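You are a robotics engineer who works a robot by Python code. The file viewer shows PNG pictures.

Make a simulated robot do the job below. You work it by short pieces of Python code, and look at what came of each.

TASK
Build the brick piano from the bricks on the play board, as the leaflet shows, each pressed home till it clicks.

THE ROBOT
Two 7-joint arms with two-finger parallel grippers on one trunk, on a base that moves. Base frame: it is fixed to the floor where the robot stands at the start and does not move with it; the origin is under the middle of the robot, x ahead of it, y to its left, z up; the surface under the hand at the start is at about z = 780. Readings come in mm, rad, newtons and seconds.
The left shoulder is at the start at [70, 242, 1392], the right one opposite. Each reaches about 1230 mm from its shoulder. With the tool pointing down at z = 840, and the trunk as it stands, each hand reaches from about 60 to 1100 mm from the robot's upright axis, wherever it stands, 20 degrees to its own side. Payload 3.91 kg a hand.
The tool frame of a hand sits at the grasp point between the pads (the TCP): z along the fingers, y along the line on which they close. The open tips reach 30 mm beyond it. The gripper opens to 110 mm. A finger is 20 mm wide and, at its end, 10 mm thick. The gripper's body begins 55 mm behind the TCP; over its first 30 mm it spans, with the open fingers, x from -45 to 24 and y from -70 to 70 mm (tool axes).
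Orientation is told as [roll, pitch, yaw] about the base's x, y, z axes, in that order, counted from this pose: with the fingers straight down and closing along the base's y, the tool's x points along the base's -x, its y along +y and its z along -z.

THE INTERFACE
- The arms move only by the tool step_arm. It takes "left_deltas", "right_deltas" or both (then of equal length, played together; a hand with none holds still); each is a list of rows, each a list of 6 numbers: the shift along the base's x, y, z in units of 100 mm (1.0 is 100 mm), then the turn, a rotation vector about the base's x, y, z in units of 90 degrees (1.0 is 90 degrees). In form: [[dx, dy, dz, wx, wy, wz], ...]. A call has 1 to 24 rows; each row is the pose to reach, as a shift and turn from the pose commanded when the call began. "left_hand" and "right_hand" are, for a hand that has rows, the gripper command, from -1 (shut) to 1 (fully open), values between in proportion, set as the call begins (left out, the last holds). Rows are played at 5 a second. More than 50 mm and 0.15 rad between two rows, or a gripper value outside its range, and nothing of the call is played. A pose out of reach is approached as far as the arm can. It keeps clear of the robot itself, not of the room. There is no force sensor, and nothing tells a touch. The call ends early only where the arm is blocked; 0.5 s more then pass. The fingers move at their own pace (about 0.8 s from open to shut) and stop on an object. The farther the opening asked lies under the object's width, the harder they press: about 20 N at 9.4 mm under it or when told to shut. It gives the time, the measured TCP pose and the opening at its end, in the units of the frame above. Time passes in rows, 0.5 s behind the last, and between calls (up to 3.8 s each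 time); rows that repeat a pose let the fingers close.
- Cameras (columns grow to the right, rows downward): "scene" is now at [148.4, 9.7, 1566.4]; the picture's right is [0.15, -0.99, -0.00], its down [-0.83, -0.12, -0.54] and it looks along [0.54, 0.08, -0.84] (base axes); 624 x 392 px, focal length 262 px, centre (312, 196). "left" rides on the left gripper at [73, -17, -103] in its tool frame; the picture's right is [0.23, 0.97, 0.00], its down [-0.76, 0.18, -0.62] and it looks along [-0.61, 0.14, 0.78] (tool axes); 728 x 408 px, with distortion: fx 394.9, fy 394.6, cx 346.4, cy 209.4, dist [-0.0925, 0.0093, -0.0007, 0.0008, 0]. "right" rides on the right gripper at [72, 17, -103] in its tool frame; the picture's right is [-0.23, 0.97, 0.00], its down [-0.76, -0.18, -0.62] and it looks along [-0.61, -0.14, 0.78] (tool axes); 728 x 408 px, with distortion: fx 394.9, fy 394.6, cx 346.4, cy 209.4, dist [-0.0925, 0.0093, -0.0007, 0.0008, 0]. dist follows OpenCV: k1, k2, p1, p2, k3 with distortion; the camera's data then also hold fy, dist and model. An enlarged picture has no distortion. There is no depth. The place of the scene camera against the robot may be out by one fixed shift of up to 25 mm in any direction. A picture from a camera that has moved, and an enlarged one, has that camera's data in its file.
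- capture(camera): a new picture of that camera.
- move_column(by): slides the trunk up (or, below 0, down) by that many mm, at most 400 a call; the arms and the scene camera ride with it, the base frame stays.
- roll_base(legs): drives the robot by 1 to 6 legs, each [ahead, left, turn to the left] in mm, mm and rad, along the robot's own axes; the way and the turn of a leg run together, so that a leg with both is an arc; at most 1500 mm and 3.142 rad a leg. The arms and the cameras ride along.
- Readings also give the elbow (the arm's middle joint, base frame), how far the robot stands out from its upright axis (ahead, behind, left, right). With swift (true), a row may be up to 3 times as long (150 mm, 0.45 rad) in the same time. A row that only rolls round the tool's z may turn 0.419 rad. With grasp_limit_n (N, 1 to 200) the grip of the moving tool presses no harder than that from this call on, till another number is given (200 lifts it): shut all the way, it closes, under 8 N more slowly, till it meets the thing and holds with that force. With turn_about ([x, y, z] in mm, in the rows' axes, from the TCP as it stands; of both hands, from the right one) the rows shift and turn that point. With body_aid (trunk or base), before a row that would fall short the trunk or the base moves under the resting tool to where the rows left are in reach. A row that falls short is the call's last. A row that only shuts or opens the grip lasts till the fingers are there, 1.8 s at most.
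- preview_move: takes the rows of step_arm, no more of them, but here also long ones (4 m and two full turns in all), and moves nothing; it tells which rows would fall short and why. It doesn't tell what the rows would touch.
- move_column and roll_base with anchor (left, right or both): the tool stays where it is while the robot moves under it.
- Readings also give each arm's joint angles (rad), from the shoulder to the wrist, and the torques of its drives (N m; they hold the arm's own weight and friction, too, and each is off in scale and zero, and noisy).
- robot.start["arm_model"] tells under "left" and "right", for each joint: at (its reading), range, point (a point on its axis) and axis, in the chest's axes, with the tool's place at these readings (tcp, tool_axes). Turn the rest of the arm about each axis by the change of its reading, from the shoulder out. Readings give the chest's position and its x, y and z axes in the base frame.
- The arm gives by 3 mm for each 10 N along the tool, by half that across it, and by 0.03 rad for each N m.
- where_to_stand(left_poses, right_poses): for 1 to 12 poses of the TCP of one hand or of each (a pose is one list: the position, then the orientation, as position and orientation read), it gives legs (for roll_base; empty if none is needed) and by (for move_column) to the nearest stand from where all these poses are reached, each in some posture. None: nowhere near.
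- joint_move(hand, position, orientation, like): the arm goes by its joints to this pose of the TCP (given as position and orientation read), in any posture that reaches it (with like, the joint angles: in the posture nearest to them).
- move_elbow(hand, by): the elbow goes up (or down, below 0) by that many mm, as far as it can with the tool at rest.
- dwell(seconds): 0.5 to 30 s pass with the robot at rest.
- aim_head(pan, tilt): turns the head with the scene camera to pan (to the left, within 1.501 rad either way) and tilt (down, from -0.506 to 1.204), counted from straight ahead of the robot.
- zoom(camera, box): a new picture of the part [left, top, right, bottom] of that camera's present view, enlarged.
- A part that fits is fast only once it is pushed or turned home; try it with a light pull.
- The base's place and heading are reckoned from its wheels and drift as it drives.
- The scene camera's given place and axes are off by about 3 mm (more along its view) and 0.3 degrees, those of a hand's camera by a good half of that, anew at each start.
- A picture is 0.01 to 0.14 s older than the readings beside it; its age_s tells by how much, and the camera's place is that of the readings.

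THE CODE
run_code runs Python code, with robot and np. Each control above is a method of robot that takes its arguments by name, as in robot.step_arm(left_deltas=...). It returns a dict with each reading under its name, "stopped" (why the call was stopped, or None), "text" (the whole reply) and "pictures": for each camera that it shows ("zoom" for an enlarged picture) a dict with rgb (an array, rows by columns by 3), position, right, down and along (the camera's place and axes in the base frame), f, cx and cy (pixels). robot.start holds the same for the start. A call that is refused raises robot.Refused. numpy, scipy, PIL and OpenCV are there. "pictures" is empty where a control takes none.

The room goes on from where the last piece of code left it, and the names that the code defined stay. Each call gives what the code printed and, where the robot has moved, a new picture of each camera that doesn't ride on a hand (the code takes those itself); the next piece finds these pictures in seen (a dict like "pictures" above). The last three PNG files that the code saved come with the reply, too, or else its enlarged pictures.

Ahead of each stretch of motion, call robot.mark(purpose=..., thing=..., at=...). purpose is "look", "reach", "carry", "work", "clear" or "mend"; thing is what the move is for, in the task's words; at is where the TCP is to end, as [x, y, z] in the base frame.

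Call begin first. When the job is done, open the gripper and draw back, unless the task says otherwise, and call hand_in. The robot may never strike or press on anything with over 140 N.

Request:
begin()

```text
The code runs in /workdir/runs/start0.
clock: 0.0
left_position: [759.1, 457.5, 1001.4]
left_orientation: [0.002, 0.001, 0.001]
left_grip_width: 109.9
left_joint angles: [0.698, -0.265, 0.744, 1.714, -0.698, -2.021, -0.862]
left_joint torques: [44.43, 0.94, -12.21, 12.1, -0.14, -0.13, 0.09]
left_elbow: [428.6, 125.3, 1005.8]
right_position: [670.0, -178.1, 1083.3]
right_orientation: [0.002, 0.002, -0.001]
right_grip_width: 110.0
right_joint angles: [1.283, 0.853, -1.447, 2.056, -1.789, 1.573, -1.951]
right_joint torques: [44.24, 3.48, 14.44, 3.63, 0.09, -0.24, -0.64]
right_elbow: [440.6, -626.9, 1284.6]
trunk travel left (down, up): [-837.0, 103.0]
robot x, y, heading: [-0.4, -0.1, 0.0]
stands out: [826.0, 270.0, 528.0, 712.0]
chest position: [13.7, -1.7, 1390.9]
chest axes: [[1.0, 0.0, -0.0096], [0.0, 1.0, 0.0018], [0.0096, -0.0018, 1.0]]
head pan, tilt: [0.148, 0.988]
at 0 s; pictures: scene
```

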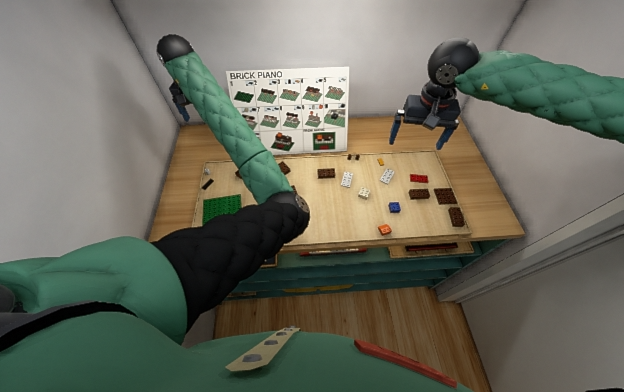

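```python
from PIL import Image
import json
print(robot.start.keys())
print({k:v for k,v in robot.start['pictures']['scene'].items() if k!='rgb'})
print(robot.start['arm_model'])
z=robot.zoom(camera='scene',box=[220,60,360,160])
print({k:v for k,v in z['pictures']['zoom'].items() if k!='rgb'}, z['pictures']['zoom']['rgb'].shape)
Image.fromarray(z['pictures']['zoom']['rgb']).save('a.png')
z=robot.zoom(camera='scene',box=[180,130,340,260])
Image.fromarray(z['pictures']['zoom']['rgb']).save('b.png')
z=robot.zoom(camera='scene',box=[310,130,480,260])
Image.fromarray(z['pictures']['zoom']['rgb']).save('c.png')
```

```text
dict_keys(['stopped', 'text', 'clock', 'left_position', 'left_orientation', 'left_grip_width', 'left_joint angles', 'left_joint torques', 'left_elbow', 'right_position', 'right_orientation', 'right_grip_width', 'right_joint angles', 'right_joint torques', 'right_elbow', 'trunk travel left (down, up)', 'robot x, y, heading', 'stands out', 'chest position', 'chest axes', 'head pan, tilt', 'pictures', 'arm_model'])
{'position': array([ 148.4,    9.7, 1566.4]), 'right': array([ 0.1483, -0.9889, -0.0032]), 'down': array([-0.8307, -0.1228, -0.5431]), 'along': array([ 0.5366,  0.0832, -0.8397]), 'f': 262.0, 'cx': 312.0, 'cy': 196.0, 'age_s': 0.023}
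{'left': {'at': [0.69813, -0.26529, 0.74264, 1.71461, -0.69813, -2.02161, -0.86167], 'range': [[-1.15192, 2.96706], [-0.40143, 2.56563], [-2.56563, 2.56563], [0.03491, 2.51327], [-2.86234, 2.86234], [-2.00713, 2.00713], [-3.00197, 3.00197]], 'point': [[56.6, 158.4, 1.0], [56.6, 245.0, 0.9], [158.4, 202.3, -118.0], [421.0, 126.8, -382.7], [540.0, 229.9, -336.7], [736.2, 462.2, -185.8], [737.2, 462.0, -240.8]], 'axis': [[0.0, -1.0, 0.0018], [0.7598, 0.0012, 0.6502], [-0.6274, 0.2635, 0.7327], [0.3882, -0.7099, 0.5877], [-0.5781, -0.6842, -0.4446], [0.7587, -0.6512, 0.0156], [-0.0183, 0.0026, 0.9998]], 'slides': [False, False, False, False, False, False, False], 'tcp': [739.7, 461.7, -375.8], 'tool_axes': [[-0.9998, 0.0001, -0.0183], [0.0002, 1.0, -0.0026], [0.0183, -0.0026, -0.9998]]}, 'right': {'at': [1.28352, 0.85434, -1.44758, 2.056, -1.78931, 1.57184, -1.95128], 'range': [[-1.15192, 2.96706], [-0.40143, 2.56563], [-2.56563, 2.56563], [0.03491, 2.51327], [-2.86234, 2.86234], [-2.00713, 2.00713], [-3.00197, 3.00197]], 'point': [[56.6, -153.3, 1.6], [56.6, -240.0, 1.7], [159.1, -362.4, -27.2], [426.1, -623.8, -98.1], [519.3, -489.0, -104.6], [645.6, -173.9, -102.8], [646.6, -174.0, -157.8]], 'axis': [[0.0, -1.0, 0.0018], [-0.274, -0.0017, -0.9617], [0.6316, -0.7544, -0.1786], [0.1828, -0.0789, 0.98], [0.3718, 0.9283, 0.0054], [-0.9281, 0.3719, -0.0181], [0.0184, -0.0027, -0.9998]], 'slides': [False, False, False, False, False, False, False], 'tcp': [649.1, -174.4, -292.8], 'tool_axes': [[-0.9998, 0.0006, -0.0184], [0.0006, 1.0, -0.0026], [0.0184, -0.0027, -0.9998]]}}
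{'position': array([ 148.4,    9.7, 1566.4]), 'right': array([ 0.1483, -0.9889, -0.0032]), 'down': array([-0.8307, -0.1228, -0.5431]), 'along': array([ 0.5366,  0.0832, -0.8397]), 'f': 1027.1, 'cx': 398.2, 'cy': 533.1, 'age_s': 0.023} (392, 624, 3)
at 0 s; pictures: a.png, b.png, c.png
```

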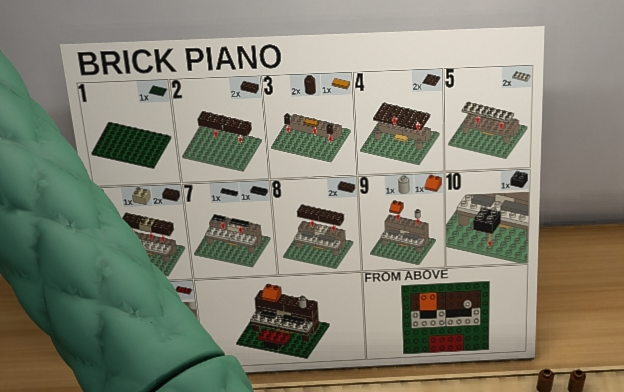

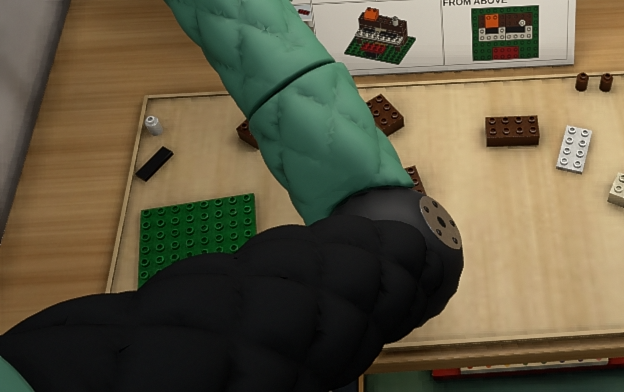

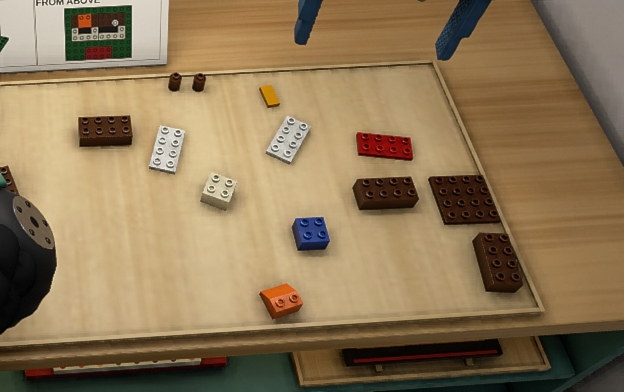

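```python
def info(p): return {k:v for k,v in p.items() if k!='rgb'}
def save(p,n,s=1):
    im=Image.fromarray(p['rgb'])
    if s!=1: im=im.resize((int(im.width*s),int(im.height*s)),Image.LANCZOS)
    im.save(n)
L=robot.capture(camera='left')['pictures']['left']; R=robot.capture(camera='right')['pictures']['right']
print(info(L));print(info(R))
save(L,'a.png',1.5);save(R,'b.png',1.5)
```

```text
{'position': array([ 685.2,  442.1, 1103.7]), 'right': array([-0.2273,  0.9738,  0.001 ]), 'down': array([0.7634, 0.1775, 0.6211]), 'along': array([ 0.6047,  0.142 , -0.7837]), 'f': 394.9, 'cx': 346.4, 'cy': 209.4, 'fy': 394.6, 'dist': array([-0.0925,  0.0093, -0.0007,  0.0008,  0.    ]), 'model': 'radial', 'age_s': 0.043}
{'position': array([ 597.5, -160.5, 1189. ]), 'right': array([2.281e-01, 9.736e-01, 8.000e-04]), 'down': array([ 0.7622, -0.179 ,  0.6221]), 'along': array([ 0.6058, -0.1413, -0.783 ]), 'f': 394.9, 'cx': 346.4, 'cy': 209.4, 'fy': 394.6, 'dist': array([-0.0925,  0.0093, -0.0007,  0.0008,  0.    ]), 'model': 'radial', 'age_s': 0.031}
at 0 s; pictures: a.png, b.png
```

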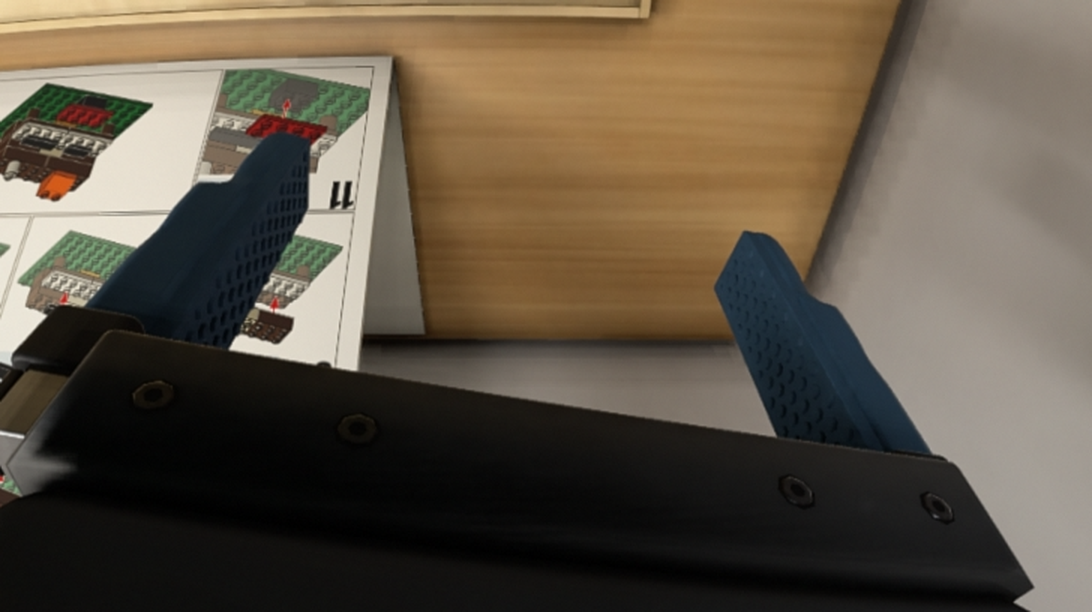

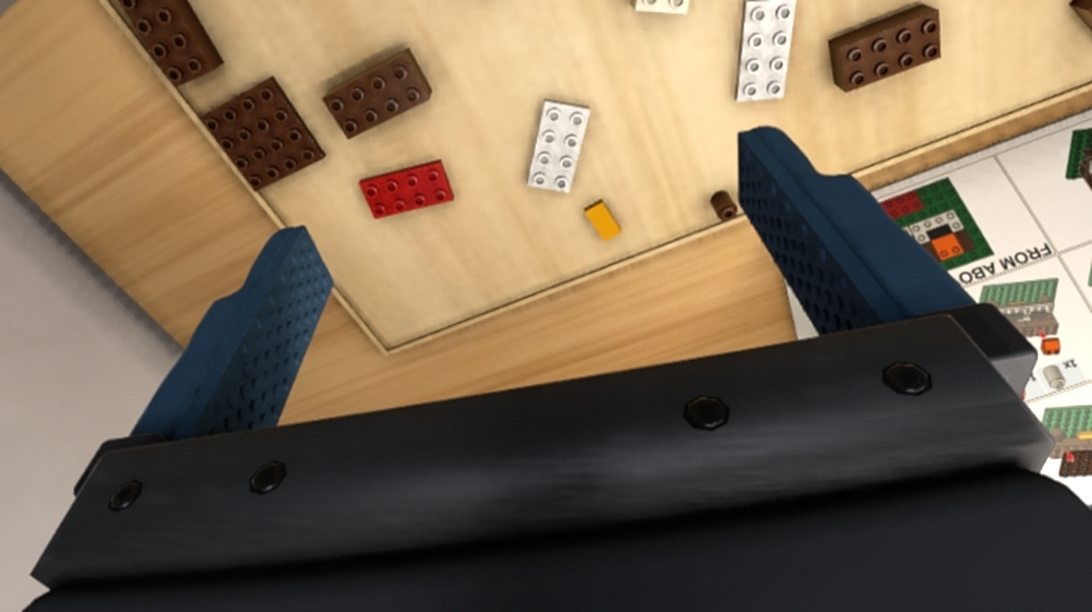

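```python
def zoom(cam,box):
    return robot.zoom(camera=cam,box=box)['pictures']['zoom']
for n,b in zip('abc',[[228,74,292,114],[280,72,352,116],[245,100,309,140]]):
    z=zoom('scene',b); print(z['f']); save(z,n+'.png',2)
```

```text
2554.8
2270.9
2554.8
at 0 s; pictures: a.png, b.png, c.png
```

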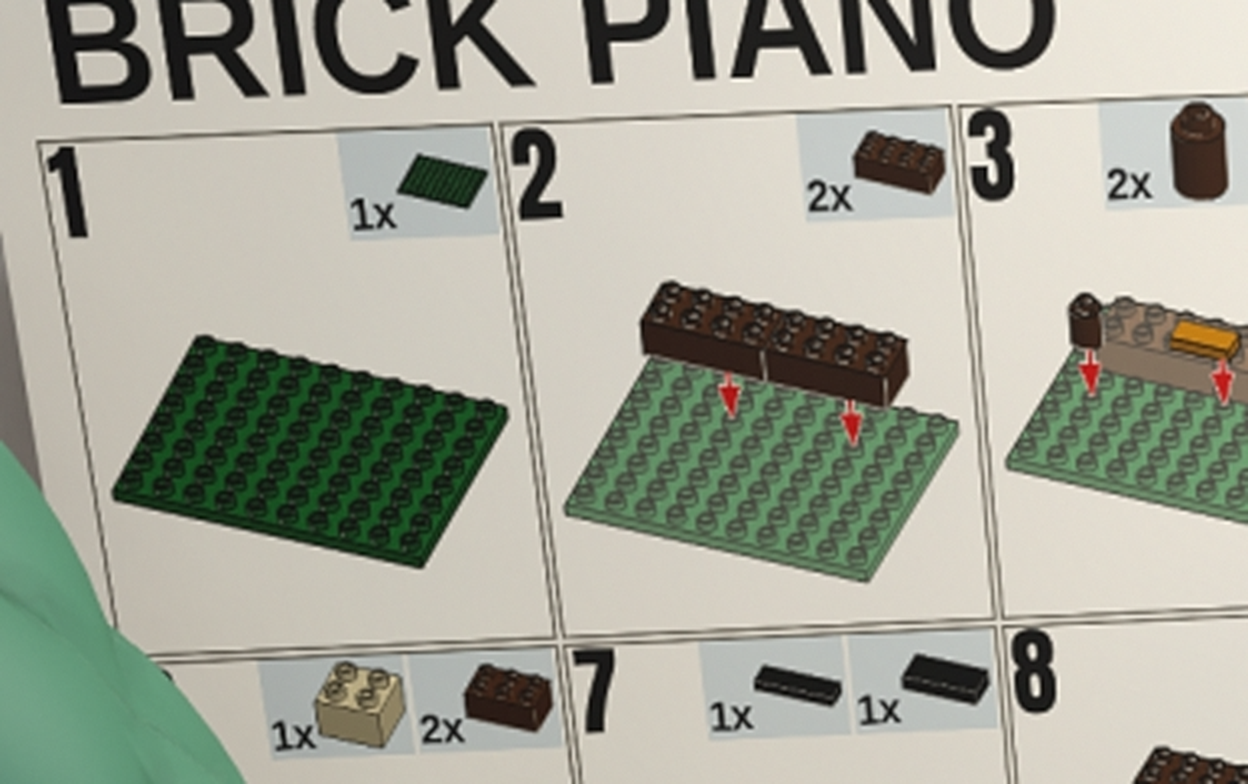

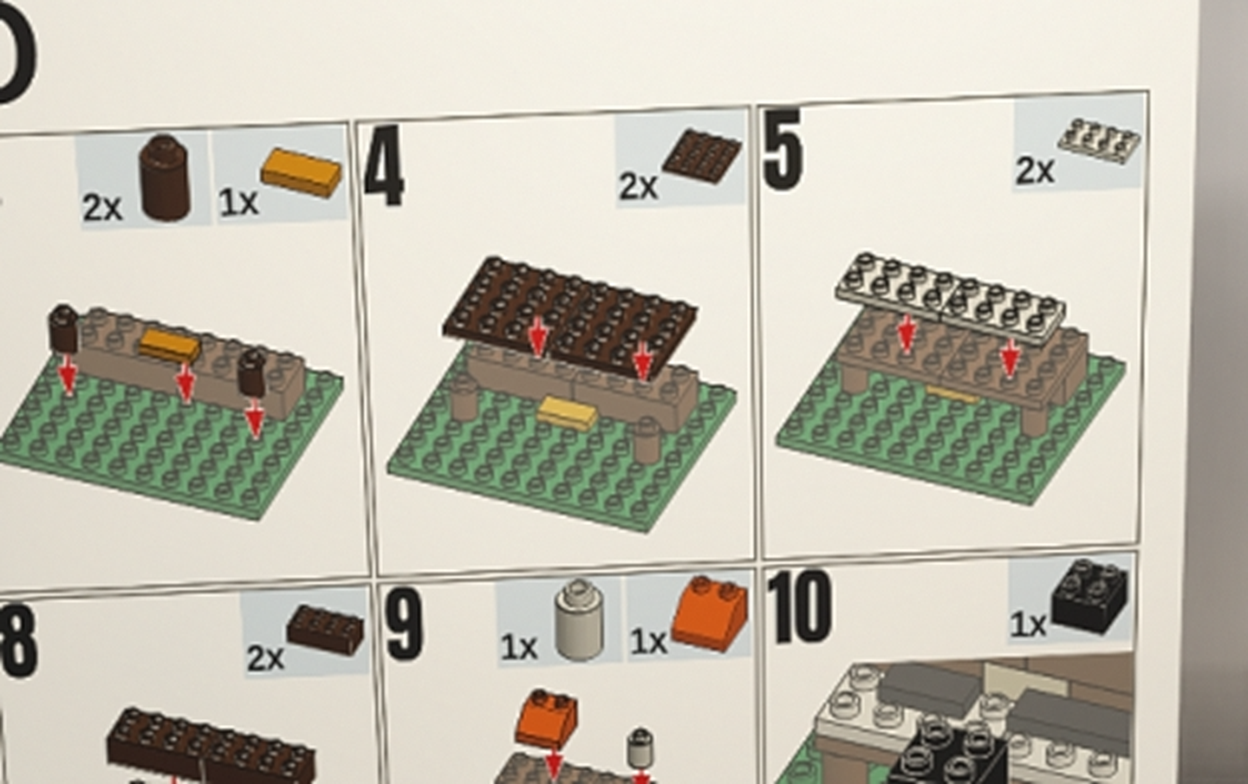

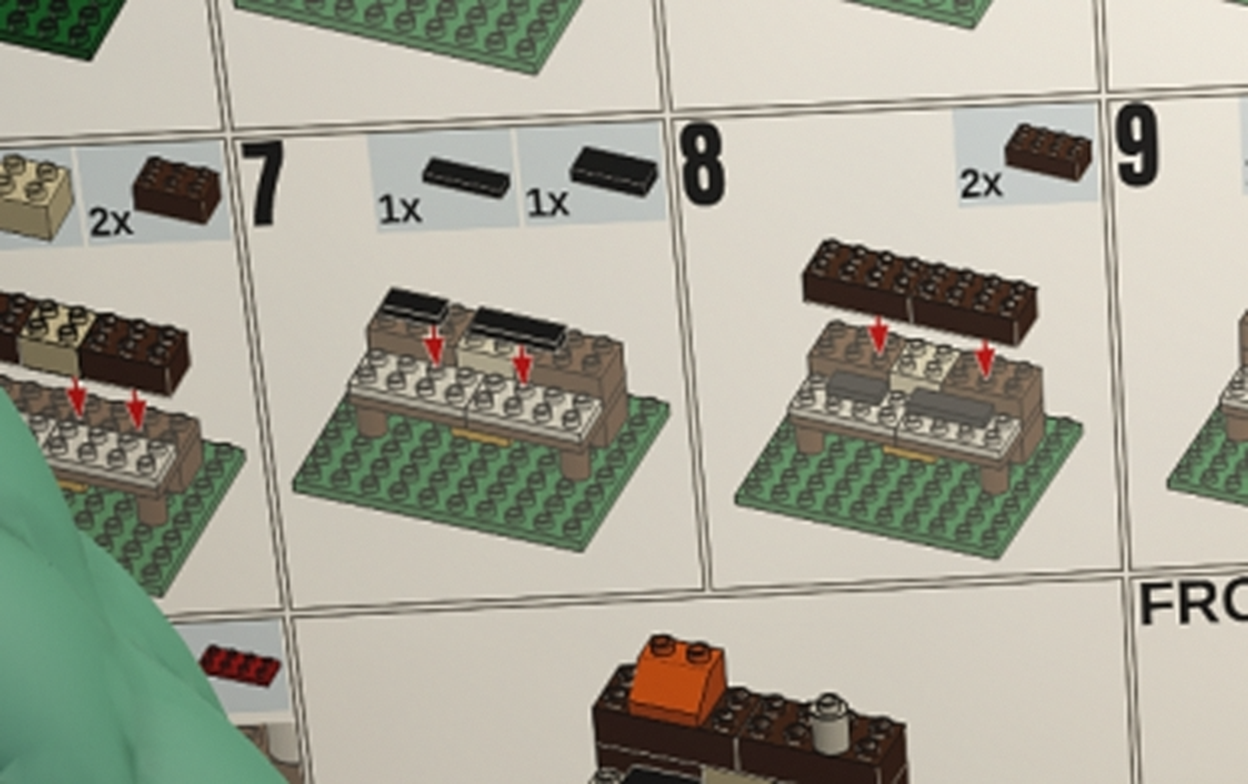

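```python
for n,b in zip('abc',[[298,100,350,132],[298,126,350,156],[262,126,310,156]]):
    z=zoom('scene',b); print(z['f']); save(z,n+'.png',2)
```

```text
3144.3
3144.3
3406.4
at 0 s; pictures: a.png, b.png, c.png
```

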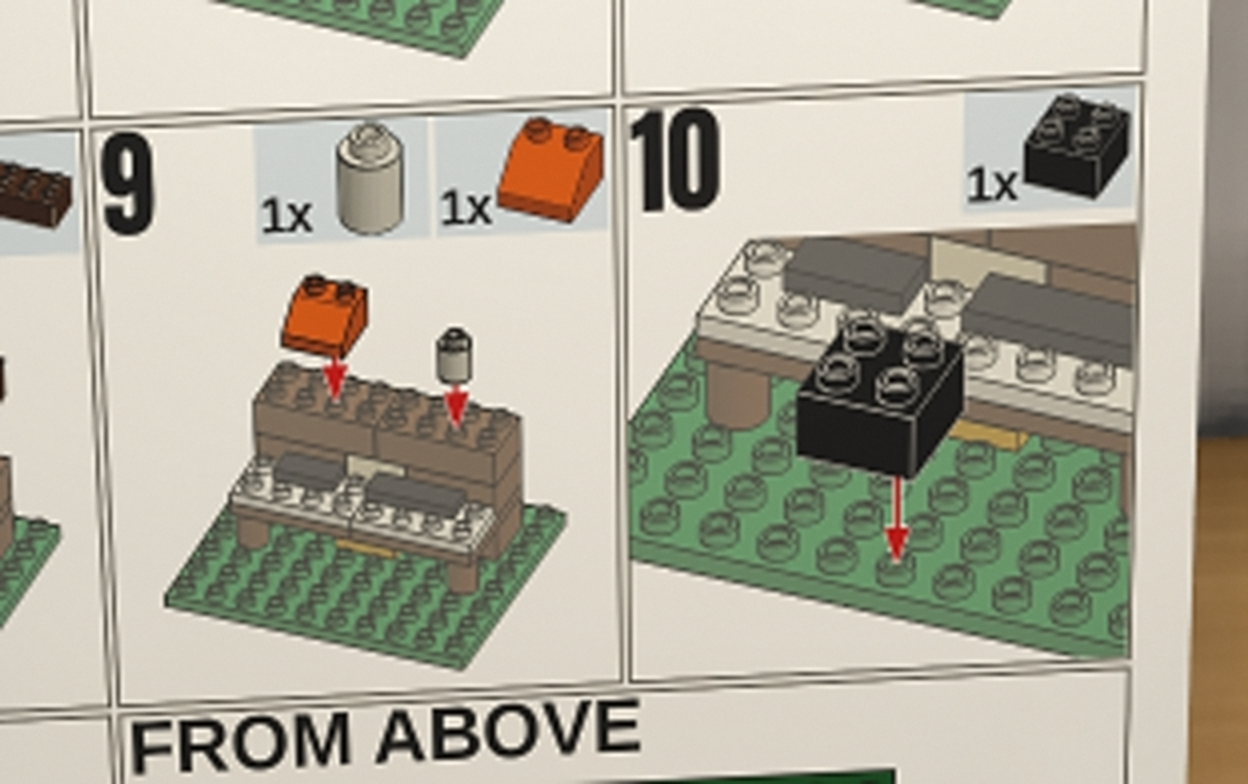

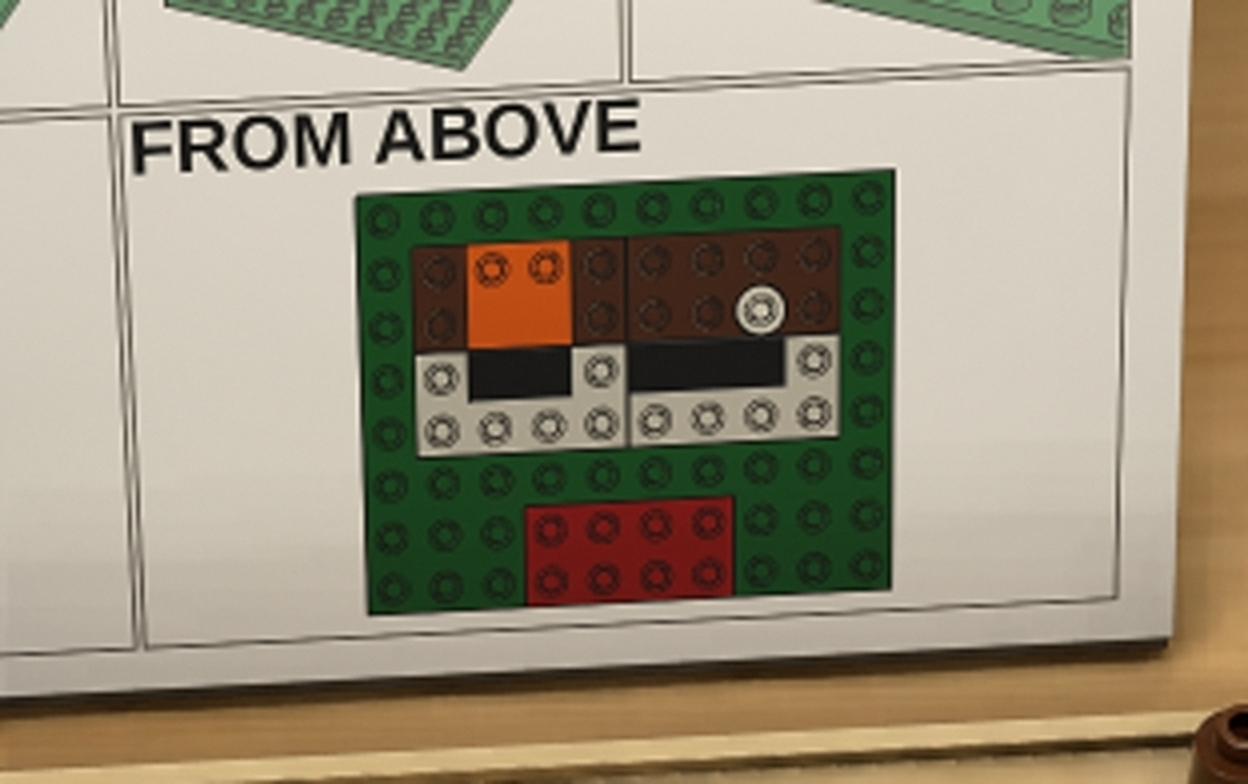

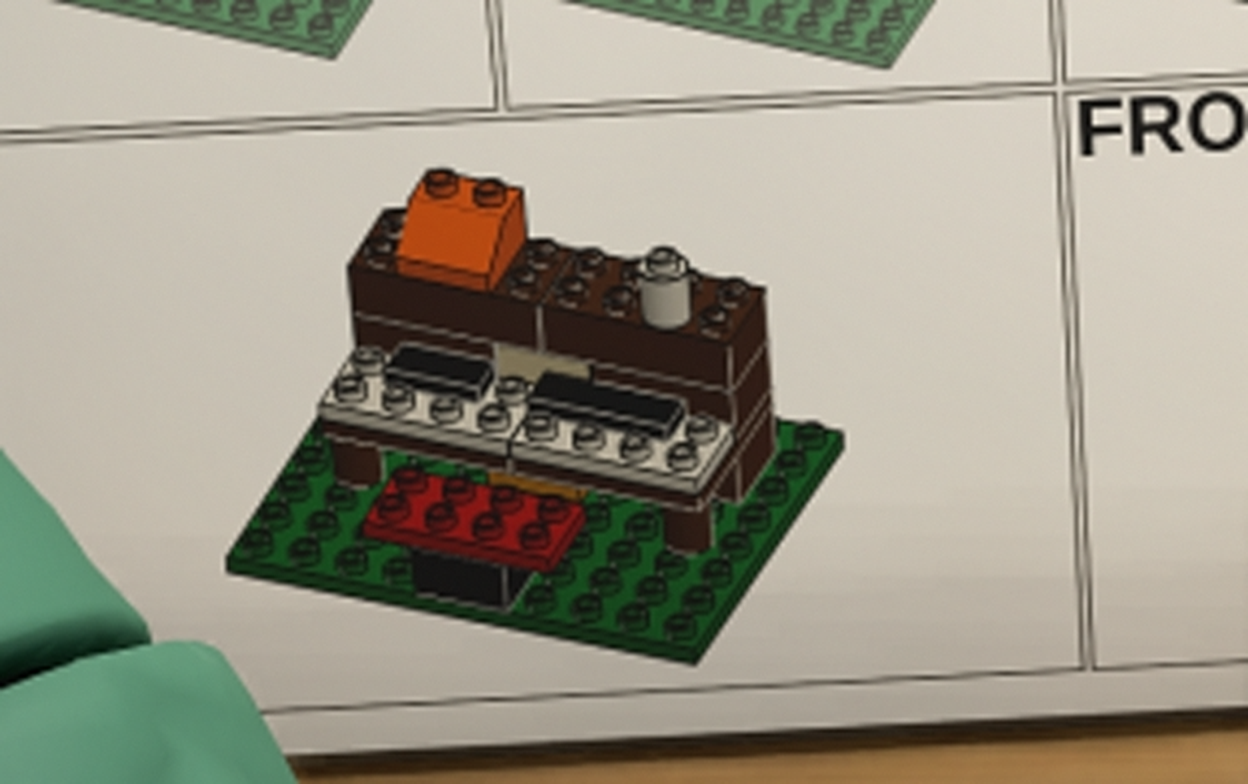

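```python
import cv2
from scipy.spatial.transform import Rotation as Rot
def ray(p,u,v):
    if 'dist' in p and p.get('dist') is not None:
        K=np.array([[p['f'],0,p['cx']],[0,p.get('fy',p['f']),p['cy']],[0,0,1.]])
        x,y=cv2.undistortPoints(np.array([[[u,v]]],float),K,np.array(p['dist'],float))[0,0]
    else:
        x=(u-p['cx'])/p['f'];y=(v-p['cy'])/p['f']
    d=np.array(p['along'])+x*np.array(p['right'])+y*np.array(p['down'])
    return np.array(p['position'],float),d/np.linalg.norm(d)
def bp(p,u,v,z):
    o,d=ray(p,u,v); return o+d*(z-o[2])/d[2]
def proj(p,X):
    X=np.atleast_2d(np.array(X,float))-np.array(p['position'])
    a=X@np.array(p['along']);x=X@np.array(p['right'])/a;y=X@np.array(p['down'])/a
    if 'dist' in p and p.get('dist') is not None:
        k1,k2,p1,p2,k3=p['dist'];r2=x*x+y*y;c=1+k1*r2+k2*r2*r2+k3*r2**3
        x,y=x*c+2*p1*x*y+p2*(r2+2*x*x),y*c+p1*(r2+2*y*y)+2*p2*x*y
    return np.stack([p['cx']+p['f']*x,p['cy']+p.get('fy',p['f'])*y],1)
def tri(obs):
    A=np.zeros((3,3));b=np.zeros(3)
    for p,u,v in obs:
        o,d=ray(p,u,v);M=np.eye(3)-np.outer(d,d);A+=M;b+=M@o
    X=np.linalg.solve(A,b)
    return X,[float(np.linalg.norm(np.cross(X-ray(p,u,v)[0],ray(p,u,v)[1]))) for p,u,v in obs]
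S0=robot.start['pictures']['scene']
np.set_printoptions(precision=2,suppress=True,linewidth=160)
for n,uv in dict(plate_bl=(203.5,199.5),plate_br=(240,194.5),boardBL=(204,161),boardBR=(436,150),boardFR=(471,234),red=(419,178),slope=(385,229),brown=(326,173),leafL=(240,155),leafR=(347,152)).items():
    print(n,bp(S0,*uv,785))
zs=zoom('scene',[375,150,475,213]);save(zs,'a.png',2)
zr=zoom('right',[110,10,430,190]);save(zr,'b.png',2)
print(info(zs),info(zr),zr['rgb'].shape)
```

```text
plate_bl [577.24 463.48 785.  ]
plate_br [616.47 342.25 785.  ]
boardBL [746.76 527.26 785.  ]
boardBR [ 936.9  -370.88  785.  ]
boardFR [ 578.08 -444.28  785.  ]
red [ 784.49 -293.87  785.  ]
slope [ 555.25 -168.93  785.  ]
brown [757.44  50.28 785.  ]
leafL [797.13 397.56 785.  ]
leafR [874.5  -19.81 785.  ]
{'position': array([ 148.4,    9.7, 1566.4]), 'right': array([ 0.15, -0.99, -0.  ]), 'down': array([-0.83, -0.12, -0.54]), 'along': array([ 0.54,  0.08, -0.84]), 'f': 1630.4, 'cx': -391.1, 'cy': 286.2, 'age_s': 0.023} {'position': array([ 597.5, -160.5, 1189. ]), 'right': array([0.23, 0.97, 0.  ]), 'down': array([ 0.76, -0.18,  0.62]), 'along': array([ 0.61, -0.14, -0.78]), 'f': 837.8, 'cx': 539.8, 'cy': 450.0, 'age_s': 0.031} (409, 728, 3)
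at 0 s; pictures: a.png, b.png
```

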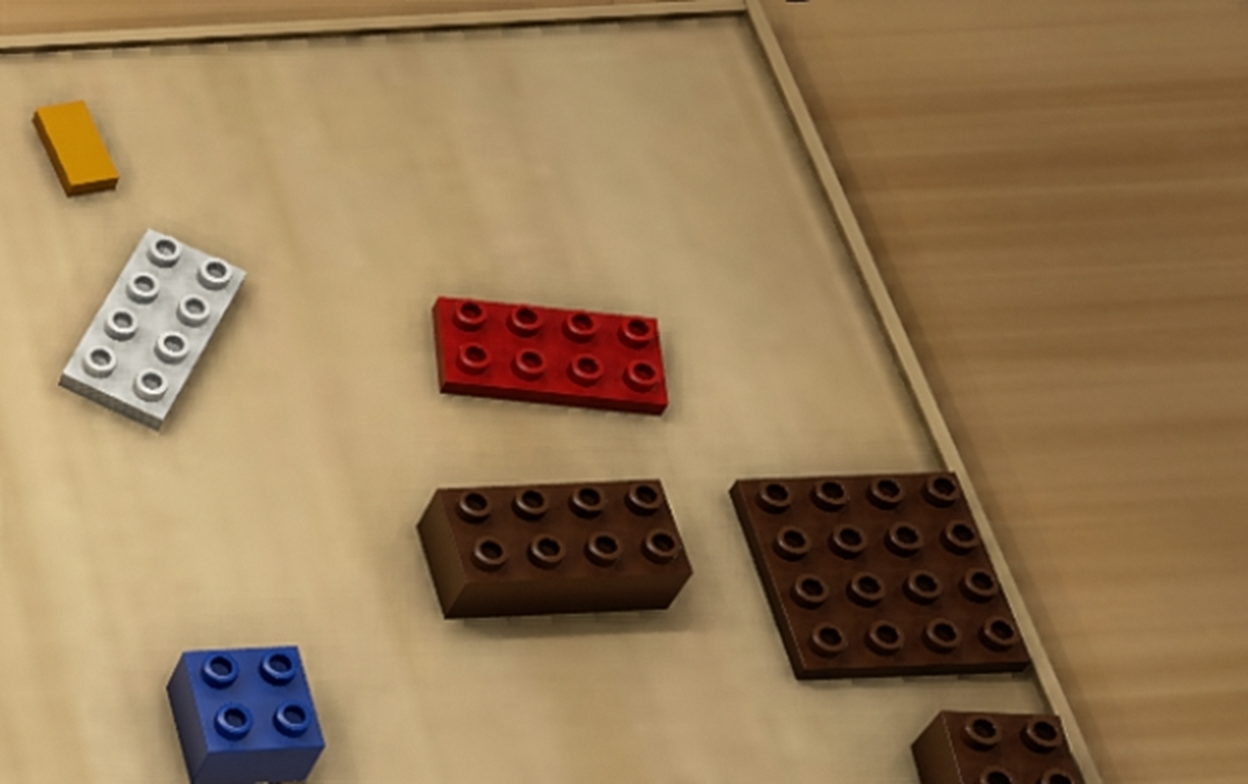

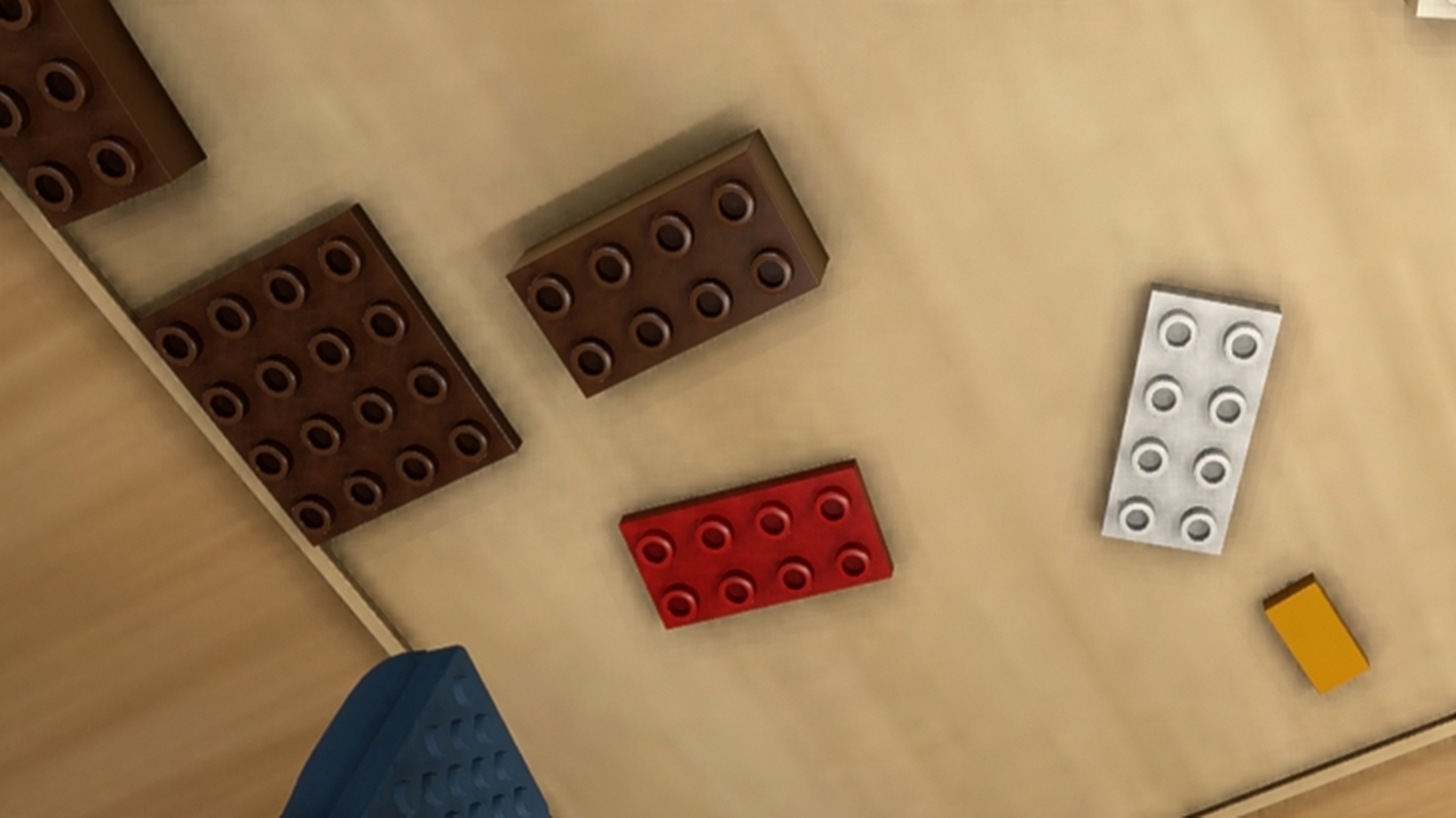

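```python
def h(uv,s=2): return ((uv[0]+.5)/s-.5,(uv[1]+.5)/s-.5)
pairs={'red':[((469,314),(853,562)),((637,329),(679,604)),((473,356),(832,505)),((642,373),(654,548))],
'brown':[((474,504),(771,270)),((645,495),(591,360)),((488,551),(735,201)),((660,544),(550,296))],
'p44':[((774,494),(468,440)),((941,488),(312,516)),((828,638),(340,258)),((998,632),(176,344))],
'white':[((164,248),(1198,525)),((214,271),(1136,516)),((99,360),(1243,342)),((150,383),(1177,329))]}
for k,ps in pairs.items():
    Xs=[]
    for a,b in ps:
        X,e=tri([(zs,*h(a)),(zr,*h(b))]);Xs.append(X);print(k,X,np.round(e,1))
    print(np.linalg.norm(Xs[0]-Xs[1]),np.linalg.norm(Xs[2]-Xs[3]),np.linalg.norm(Xs[0]-Xs[2]),np.linalg.norm(Xs[1]-Xs[3]))
```

```text
red [ 771.61 -259.76  812.62] [1.1 1.1]
red [ 773.38 -306.99  811.8 ] [1.7 1.7]
red [ 755.69 -259.78  813.39] [1. 1.]
red [ 757.46 -307.15  811.78] [1.6 1.6]
47.270621125010436 47.43612522303642 15.936828135764571 15.920559080602407
brown [ 697.17 -253.53  821.93] [1.5 1.5]
brown [ 707.13 -299.99  821.32] [1.9 1.9]
brown [ 681.94 -256.23  821.91] [1.7 1.7]
brown [ 692.3  -303.44  819.73] [1.8 1.8]
47.527016041237026 48.38182929751931 15.467217832306448 15.30973234876665
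p44 [ 723.   -341.73  807.24] [1.9 1.9]
p44 [ 733.6  -389.67  804.52] [2. 2.]
p44 [ 677.72 -351.88  804.99] [2.2 2.2]
p44 [ 687.43 -399.3   803.34] [2. 2.]
49.17376786755123 48.42692234897792 46.45351395154131 47.1790268056419
white [ 780.36 -173.34  815.63] [0.5 0.5]
white [ 774.99 -187.75  814.51] [0.2 0.2]
white [ 740.33 -155.43  810.92] [0.1 0.1]
white [ 733.59 -169.58  811.79] [0. 0.]
15.416306251492438 15.700180833476638 44.110602037311835 45.29205679154164
at 0 s; pictures: none, as the robot has not moved
```

```python
for k,ps in pairs.items():
    for nm,cam,i in (('scene',zs,0),('right',zr,1)):
        P=[bp(cam,*h(p[i]),800) for p in ps]
        if k=='white': d=(np.linalg.norm(P[0]-P[2])+np.linalg.norm(P[1]-P[3]))/2
        else: d=(np.linalg.norm(P[0]-P[1])+np.linalg.norm(P[2]-P[3]))/2
        cz=cam['position'][2]
        z=cz-(cz-800)*48/d
        print(k,nm,round(d,2),'z',round(z,1),np.mean([bp(cam,*h(p[i]),z) for p in ps],0))
for n,uv in dict(tBL=(181,125),tFL=(148,240),tFR=(525,236),tBR=(462,115),wallL=(160,200)).items():
    print(n,bp(S0,*uv,785))
for n,uv in dict(floorL=(215,305),floorL2=(214,338),floorR=(437,302),floorR2=(478,391)).items():
    print(n,bp(S0,*uv,0))
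print(bp(L,600/1.5*1.5,0,780),bp(L,545,170,780),bp(L,400,228,780),bp(L,435,10,785))
save(S0,'a.png',2.2)
```

```text
red scene 48.33 z 805.2 [ 770.51 -287.65  805.16]
red right 47.75 z 798.0 [ 770.99 -286.64  797.97]
brown scene 49.0 z 815.7 [ 698.77 -282.27  815.7 ]
brown right 49.7 z 813.3 [ 696.86 -278.93  813.3 ]
p44 scene 47.67 z 794.7 [ 713.91 -378.06  794.66]
p44 right 48.04 z 800.3 [ 706.39 -370.85  800.29]
white scene 48.56 z 808.8 [ 761.04 -172.45  808.83]
white right 47.59 z 796.6 [ 764.36 -172.22  796.64]
tBL [926.   700.63 785.  ]
tFL [404.35 583.05 785.  ]
tFR [ 596.3  -614.85  785.  ]
tBR [1167.25 -506.49  785.  ]
wallL [552.78 614.62 785.  ]
floorL [348.67 595.71   0.  ]
floorL2 [191.13 544.17   0.  ]
floorR [ 548.9  -637.39    0.  ]
floorR2 [ 163.85 -788.31   -0.  ]
[689.62 644.5  780.  ] [841.86 681.21 780.  ] [946.94 563.46 780.  ] [730.05 521.12 785.  ]
at 0 s; pictures: a.png
```

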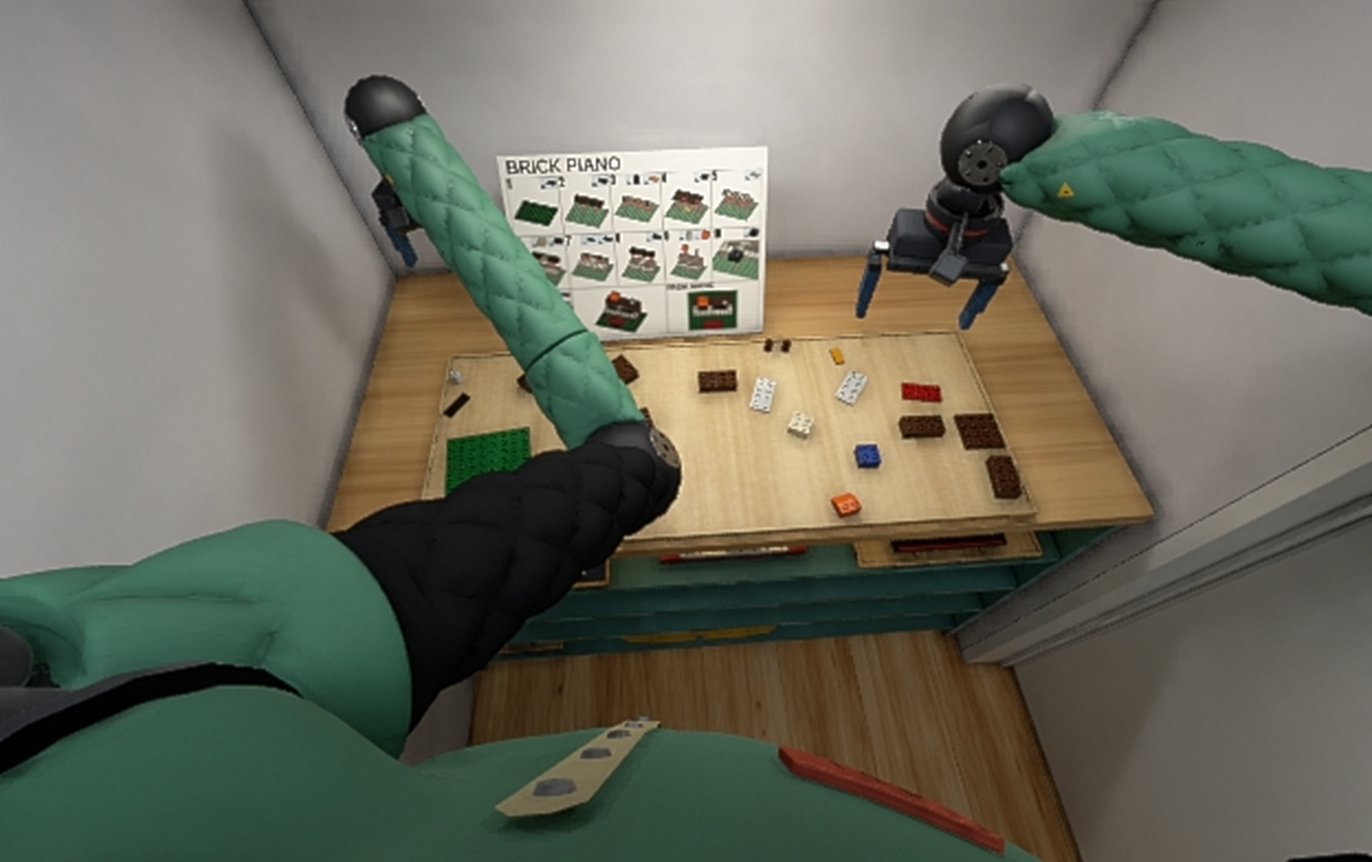

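```python
AM=robot.start['arm_model']
def fk(hand,q,st=None):
    st=st or robot.start
    m=AM[hand];Rm=np.eye(3);t=np.zeros(3);pts=[]
    for i in range(7):
        p=np.array(m['point'][i]);a=np.array(m['axis'][i]);a=a/np.linalg.norm(a)
        pts.append(Rm@p+t)
        Ri=Rot.from_rotvec(a*(q[i]-m['at'][i])).as_matrix()
        t=Rm@(p-Ri@p)+t;Rm=Rm@Ri
    C=np.array(st['chest axes']).T;c=np.array(st['chest position'])
    return C@(Rm@np.array(m['tcp'])+t)+c, C@Rm@np.array(m['tool_axes']).T, np.array([C@p+c for p in pts])
for hd in('left','right'):
    p,Rm,pts=fk(hd,robot.start[hd+'_joint angles']);print(p,robot.start[hd+'_position']);print(Rm);print(pts)
r=robot.preview_move(left_deltas=[[-2.0,-0.6,-0.5,0,0,0.2]])
print(r)
r=robot.preview_move(right_deltas=[[-1.3,5.8,-2.6,0,0,0.2]])
print(r)
r=robot.preview_move(right_deltas=[[-1.3,5.8,-2.6,0,0,1.2]])
print(r)
```

```text
[ 749.56  461.21 1008.15] [759.1, 457.5, 1001.4]
[[-1.   -0.    0.01]
 [-0.    1.   -0.  ]
 [-0.01 -0.   -1.  ]]
[[  70.31  156.7  1391.64]
 [  70.31  243.3  1391.7 ]
 [ 170.96  200.86 1271.72]
 [ 430.98  125.98 1004.28]
 [ 550.37  229.13 1049.13]
 [ 747.97  461.46 1198.18]
 [ 748.41  461.33 1143.17]]
[ 659.75 -174.84 1091.55] [670.0, -178.1, 1083.3]
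[[-1.   -0.    0.01]
 [-0.    1.   -0.  ]
 [-0.01 -0.   -1.  ]]
[[  70.32 -155.   1391.68]
 [  70.32 -241.7  1391.62]
 [ 172.68 -363.91 1361.42]
 [ 439.3  -624.81 1287.27]
 [ 532.28 -489.89 1280.21]
 [ 658.23 -174.64 1281.59]
 [ 658.65 -174.65 1226.58]]
{'stopped': None, 'text': "left hand would fall short: row 1 (row 1: the arm would meet the robot's body; short by 215.0 mm and 0.314 rad; another posture of the arm reaches the last pose; with body_aid the robot looks for a place from which the rows are in reach)", 'left hand would fall short': "row 1 (row 1: the arm would meet the robot's body; short by 215.0 mm and 0.314 rad; another posture of the arm reaches the last pose; with body_aid the robot looks for a place from which the rows are in reach)", 'pictures': {}}
{'stopped': None, 'text': 'right hand would fall short: row 1 (row 1: the arm would meet the other arm; short by 322.0 mm and 0.157 rad; the last pose is in reach with the trunk moved by -150.0 mm; with body_aid the robot looks for a place from which the rows are in reach)', 'right hand would fall short': 'row 1 (row 1: the arm would meet the other arm; short by 322.0 mm and 0.157 rad; the last pose is in reach with the trunk moved by -150.0 mm; with body_aid the robot looks for a place from which the rows are in reach)', 'pictures': {}}
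{'stopped': None, 'text': 'right hand would fall short: row 1 (row 1: the arm would meet the other arm; short by 333.0 mm and 0.977 rad; the last pose is in reach with the trunk moved by -100.0 mm; with body_aid the robot looks for a place from which the rows are in reach)', 'right hand would fall short': 'row 1 (row 1: the arm would meet the other arm; short by 333.0 mm and 0.977 rad; the last pose is in reach with the trunk moved by -100.0 mm; with body_aid the robot looks for a place from which the rows are in reach)', 'pictures': {}}
at 0 s; pictures: scene
```

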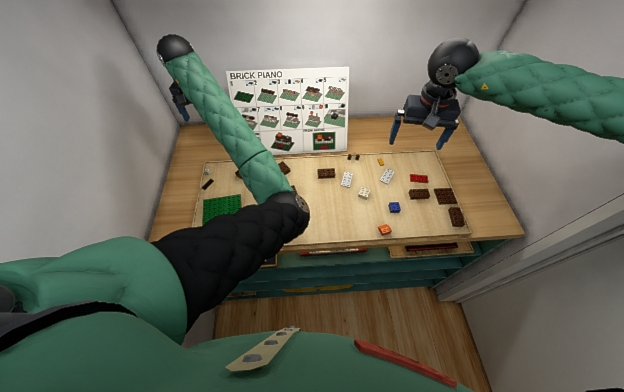

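```python
robot.mark(purpose='look',thing='room beside the left arm',at=[759,457,1001])
r=robot.aim_head(pan=1.45,tilt=0.9)
print(r['text'])
S1=robot.capture(camera='scene')['pictures']['scene'];print(info(S1));save(S1,'a.png',2)
```

```text
clock: 1.9
left_position: [759.2, 457.3, 1001.3]
left_orientation: [0.002, 0.001, 0.001]
left_grip_width: 109.9
left_joint angles: [0.698, -0.265, 0.742, 1.714, -0.7, -2.021, -0.862]
left_joint torques: [43.33, -0.63, -11.13, 11.87, -0.24, 0.1, 0.15]
left_elbow: [428.6, 125.3, 1005.8]
right_position: [670.0, -178.2, 1083.1]
right_orientation: [0.002, 0.003, -0.001]
right_grip_width: 110.0
right_joint angles: [1.283, 0.855, -1.447, 2.056, -1.789, 1.571, -1.951]
right_joint torques: [45.29, 2.05, 14.33, 3.14, 0.0, -0.27, -0.52]
right_elbow: [439.9, -627.3, 1286.3]
trunk travel left (down, up): [-837.0, 103.0]
robot x, y, heading: [-0.4, -0.1, 0.0]
stands out: [826.0, 270.0, 528.0, 712.0]
chest position: [13.6, -1.7, 1390.9]
chest axes: [[1.0, 0.0, -0.0096], [0.0, 1.0, 0.0018], [0.0096, -0.0018, 1.0]]
head pan, tilt: [1.45, 0.901]
{'position': array([  76. ,   87.6, 1574.8]), 'right': array([ 0.99, -0.12, -0.01]), 'down': array([-0.1 , -0.78, -0.62]), 'along': array([ 0.07,  0.62, -0.78]), 'f': 262.0, 'cx': 312.0, 'cy': 196.0, 'age_s': 0.033}
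at 2 s; pictures: scene, a.png
```

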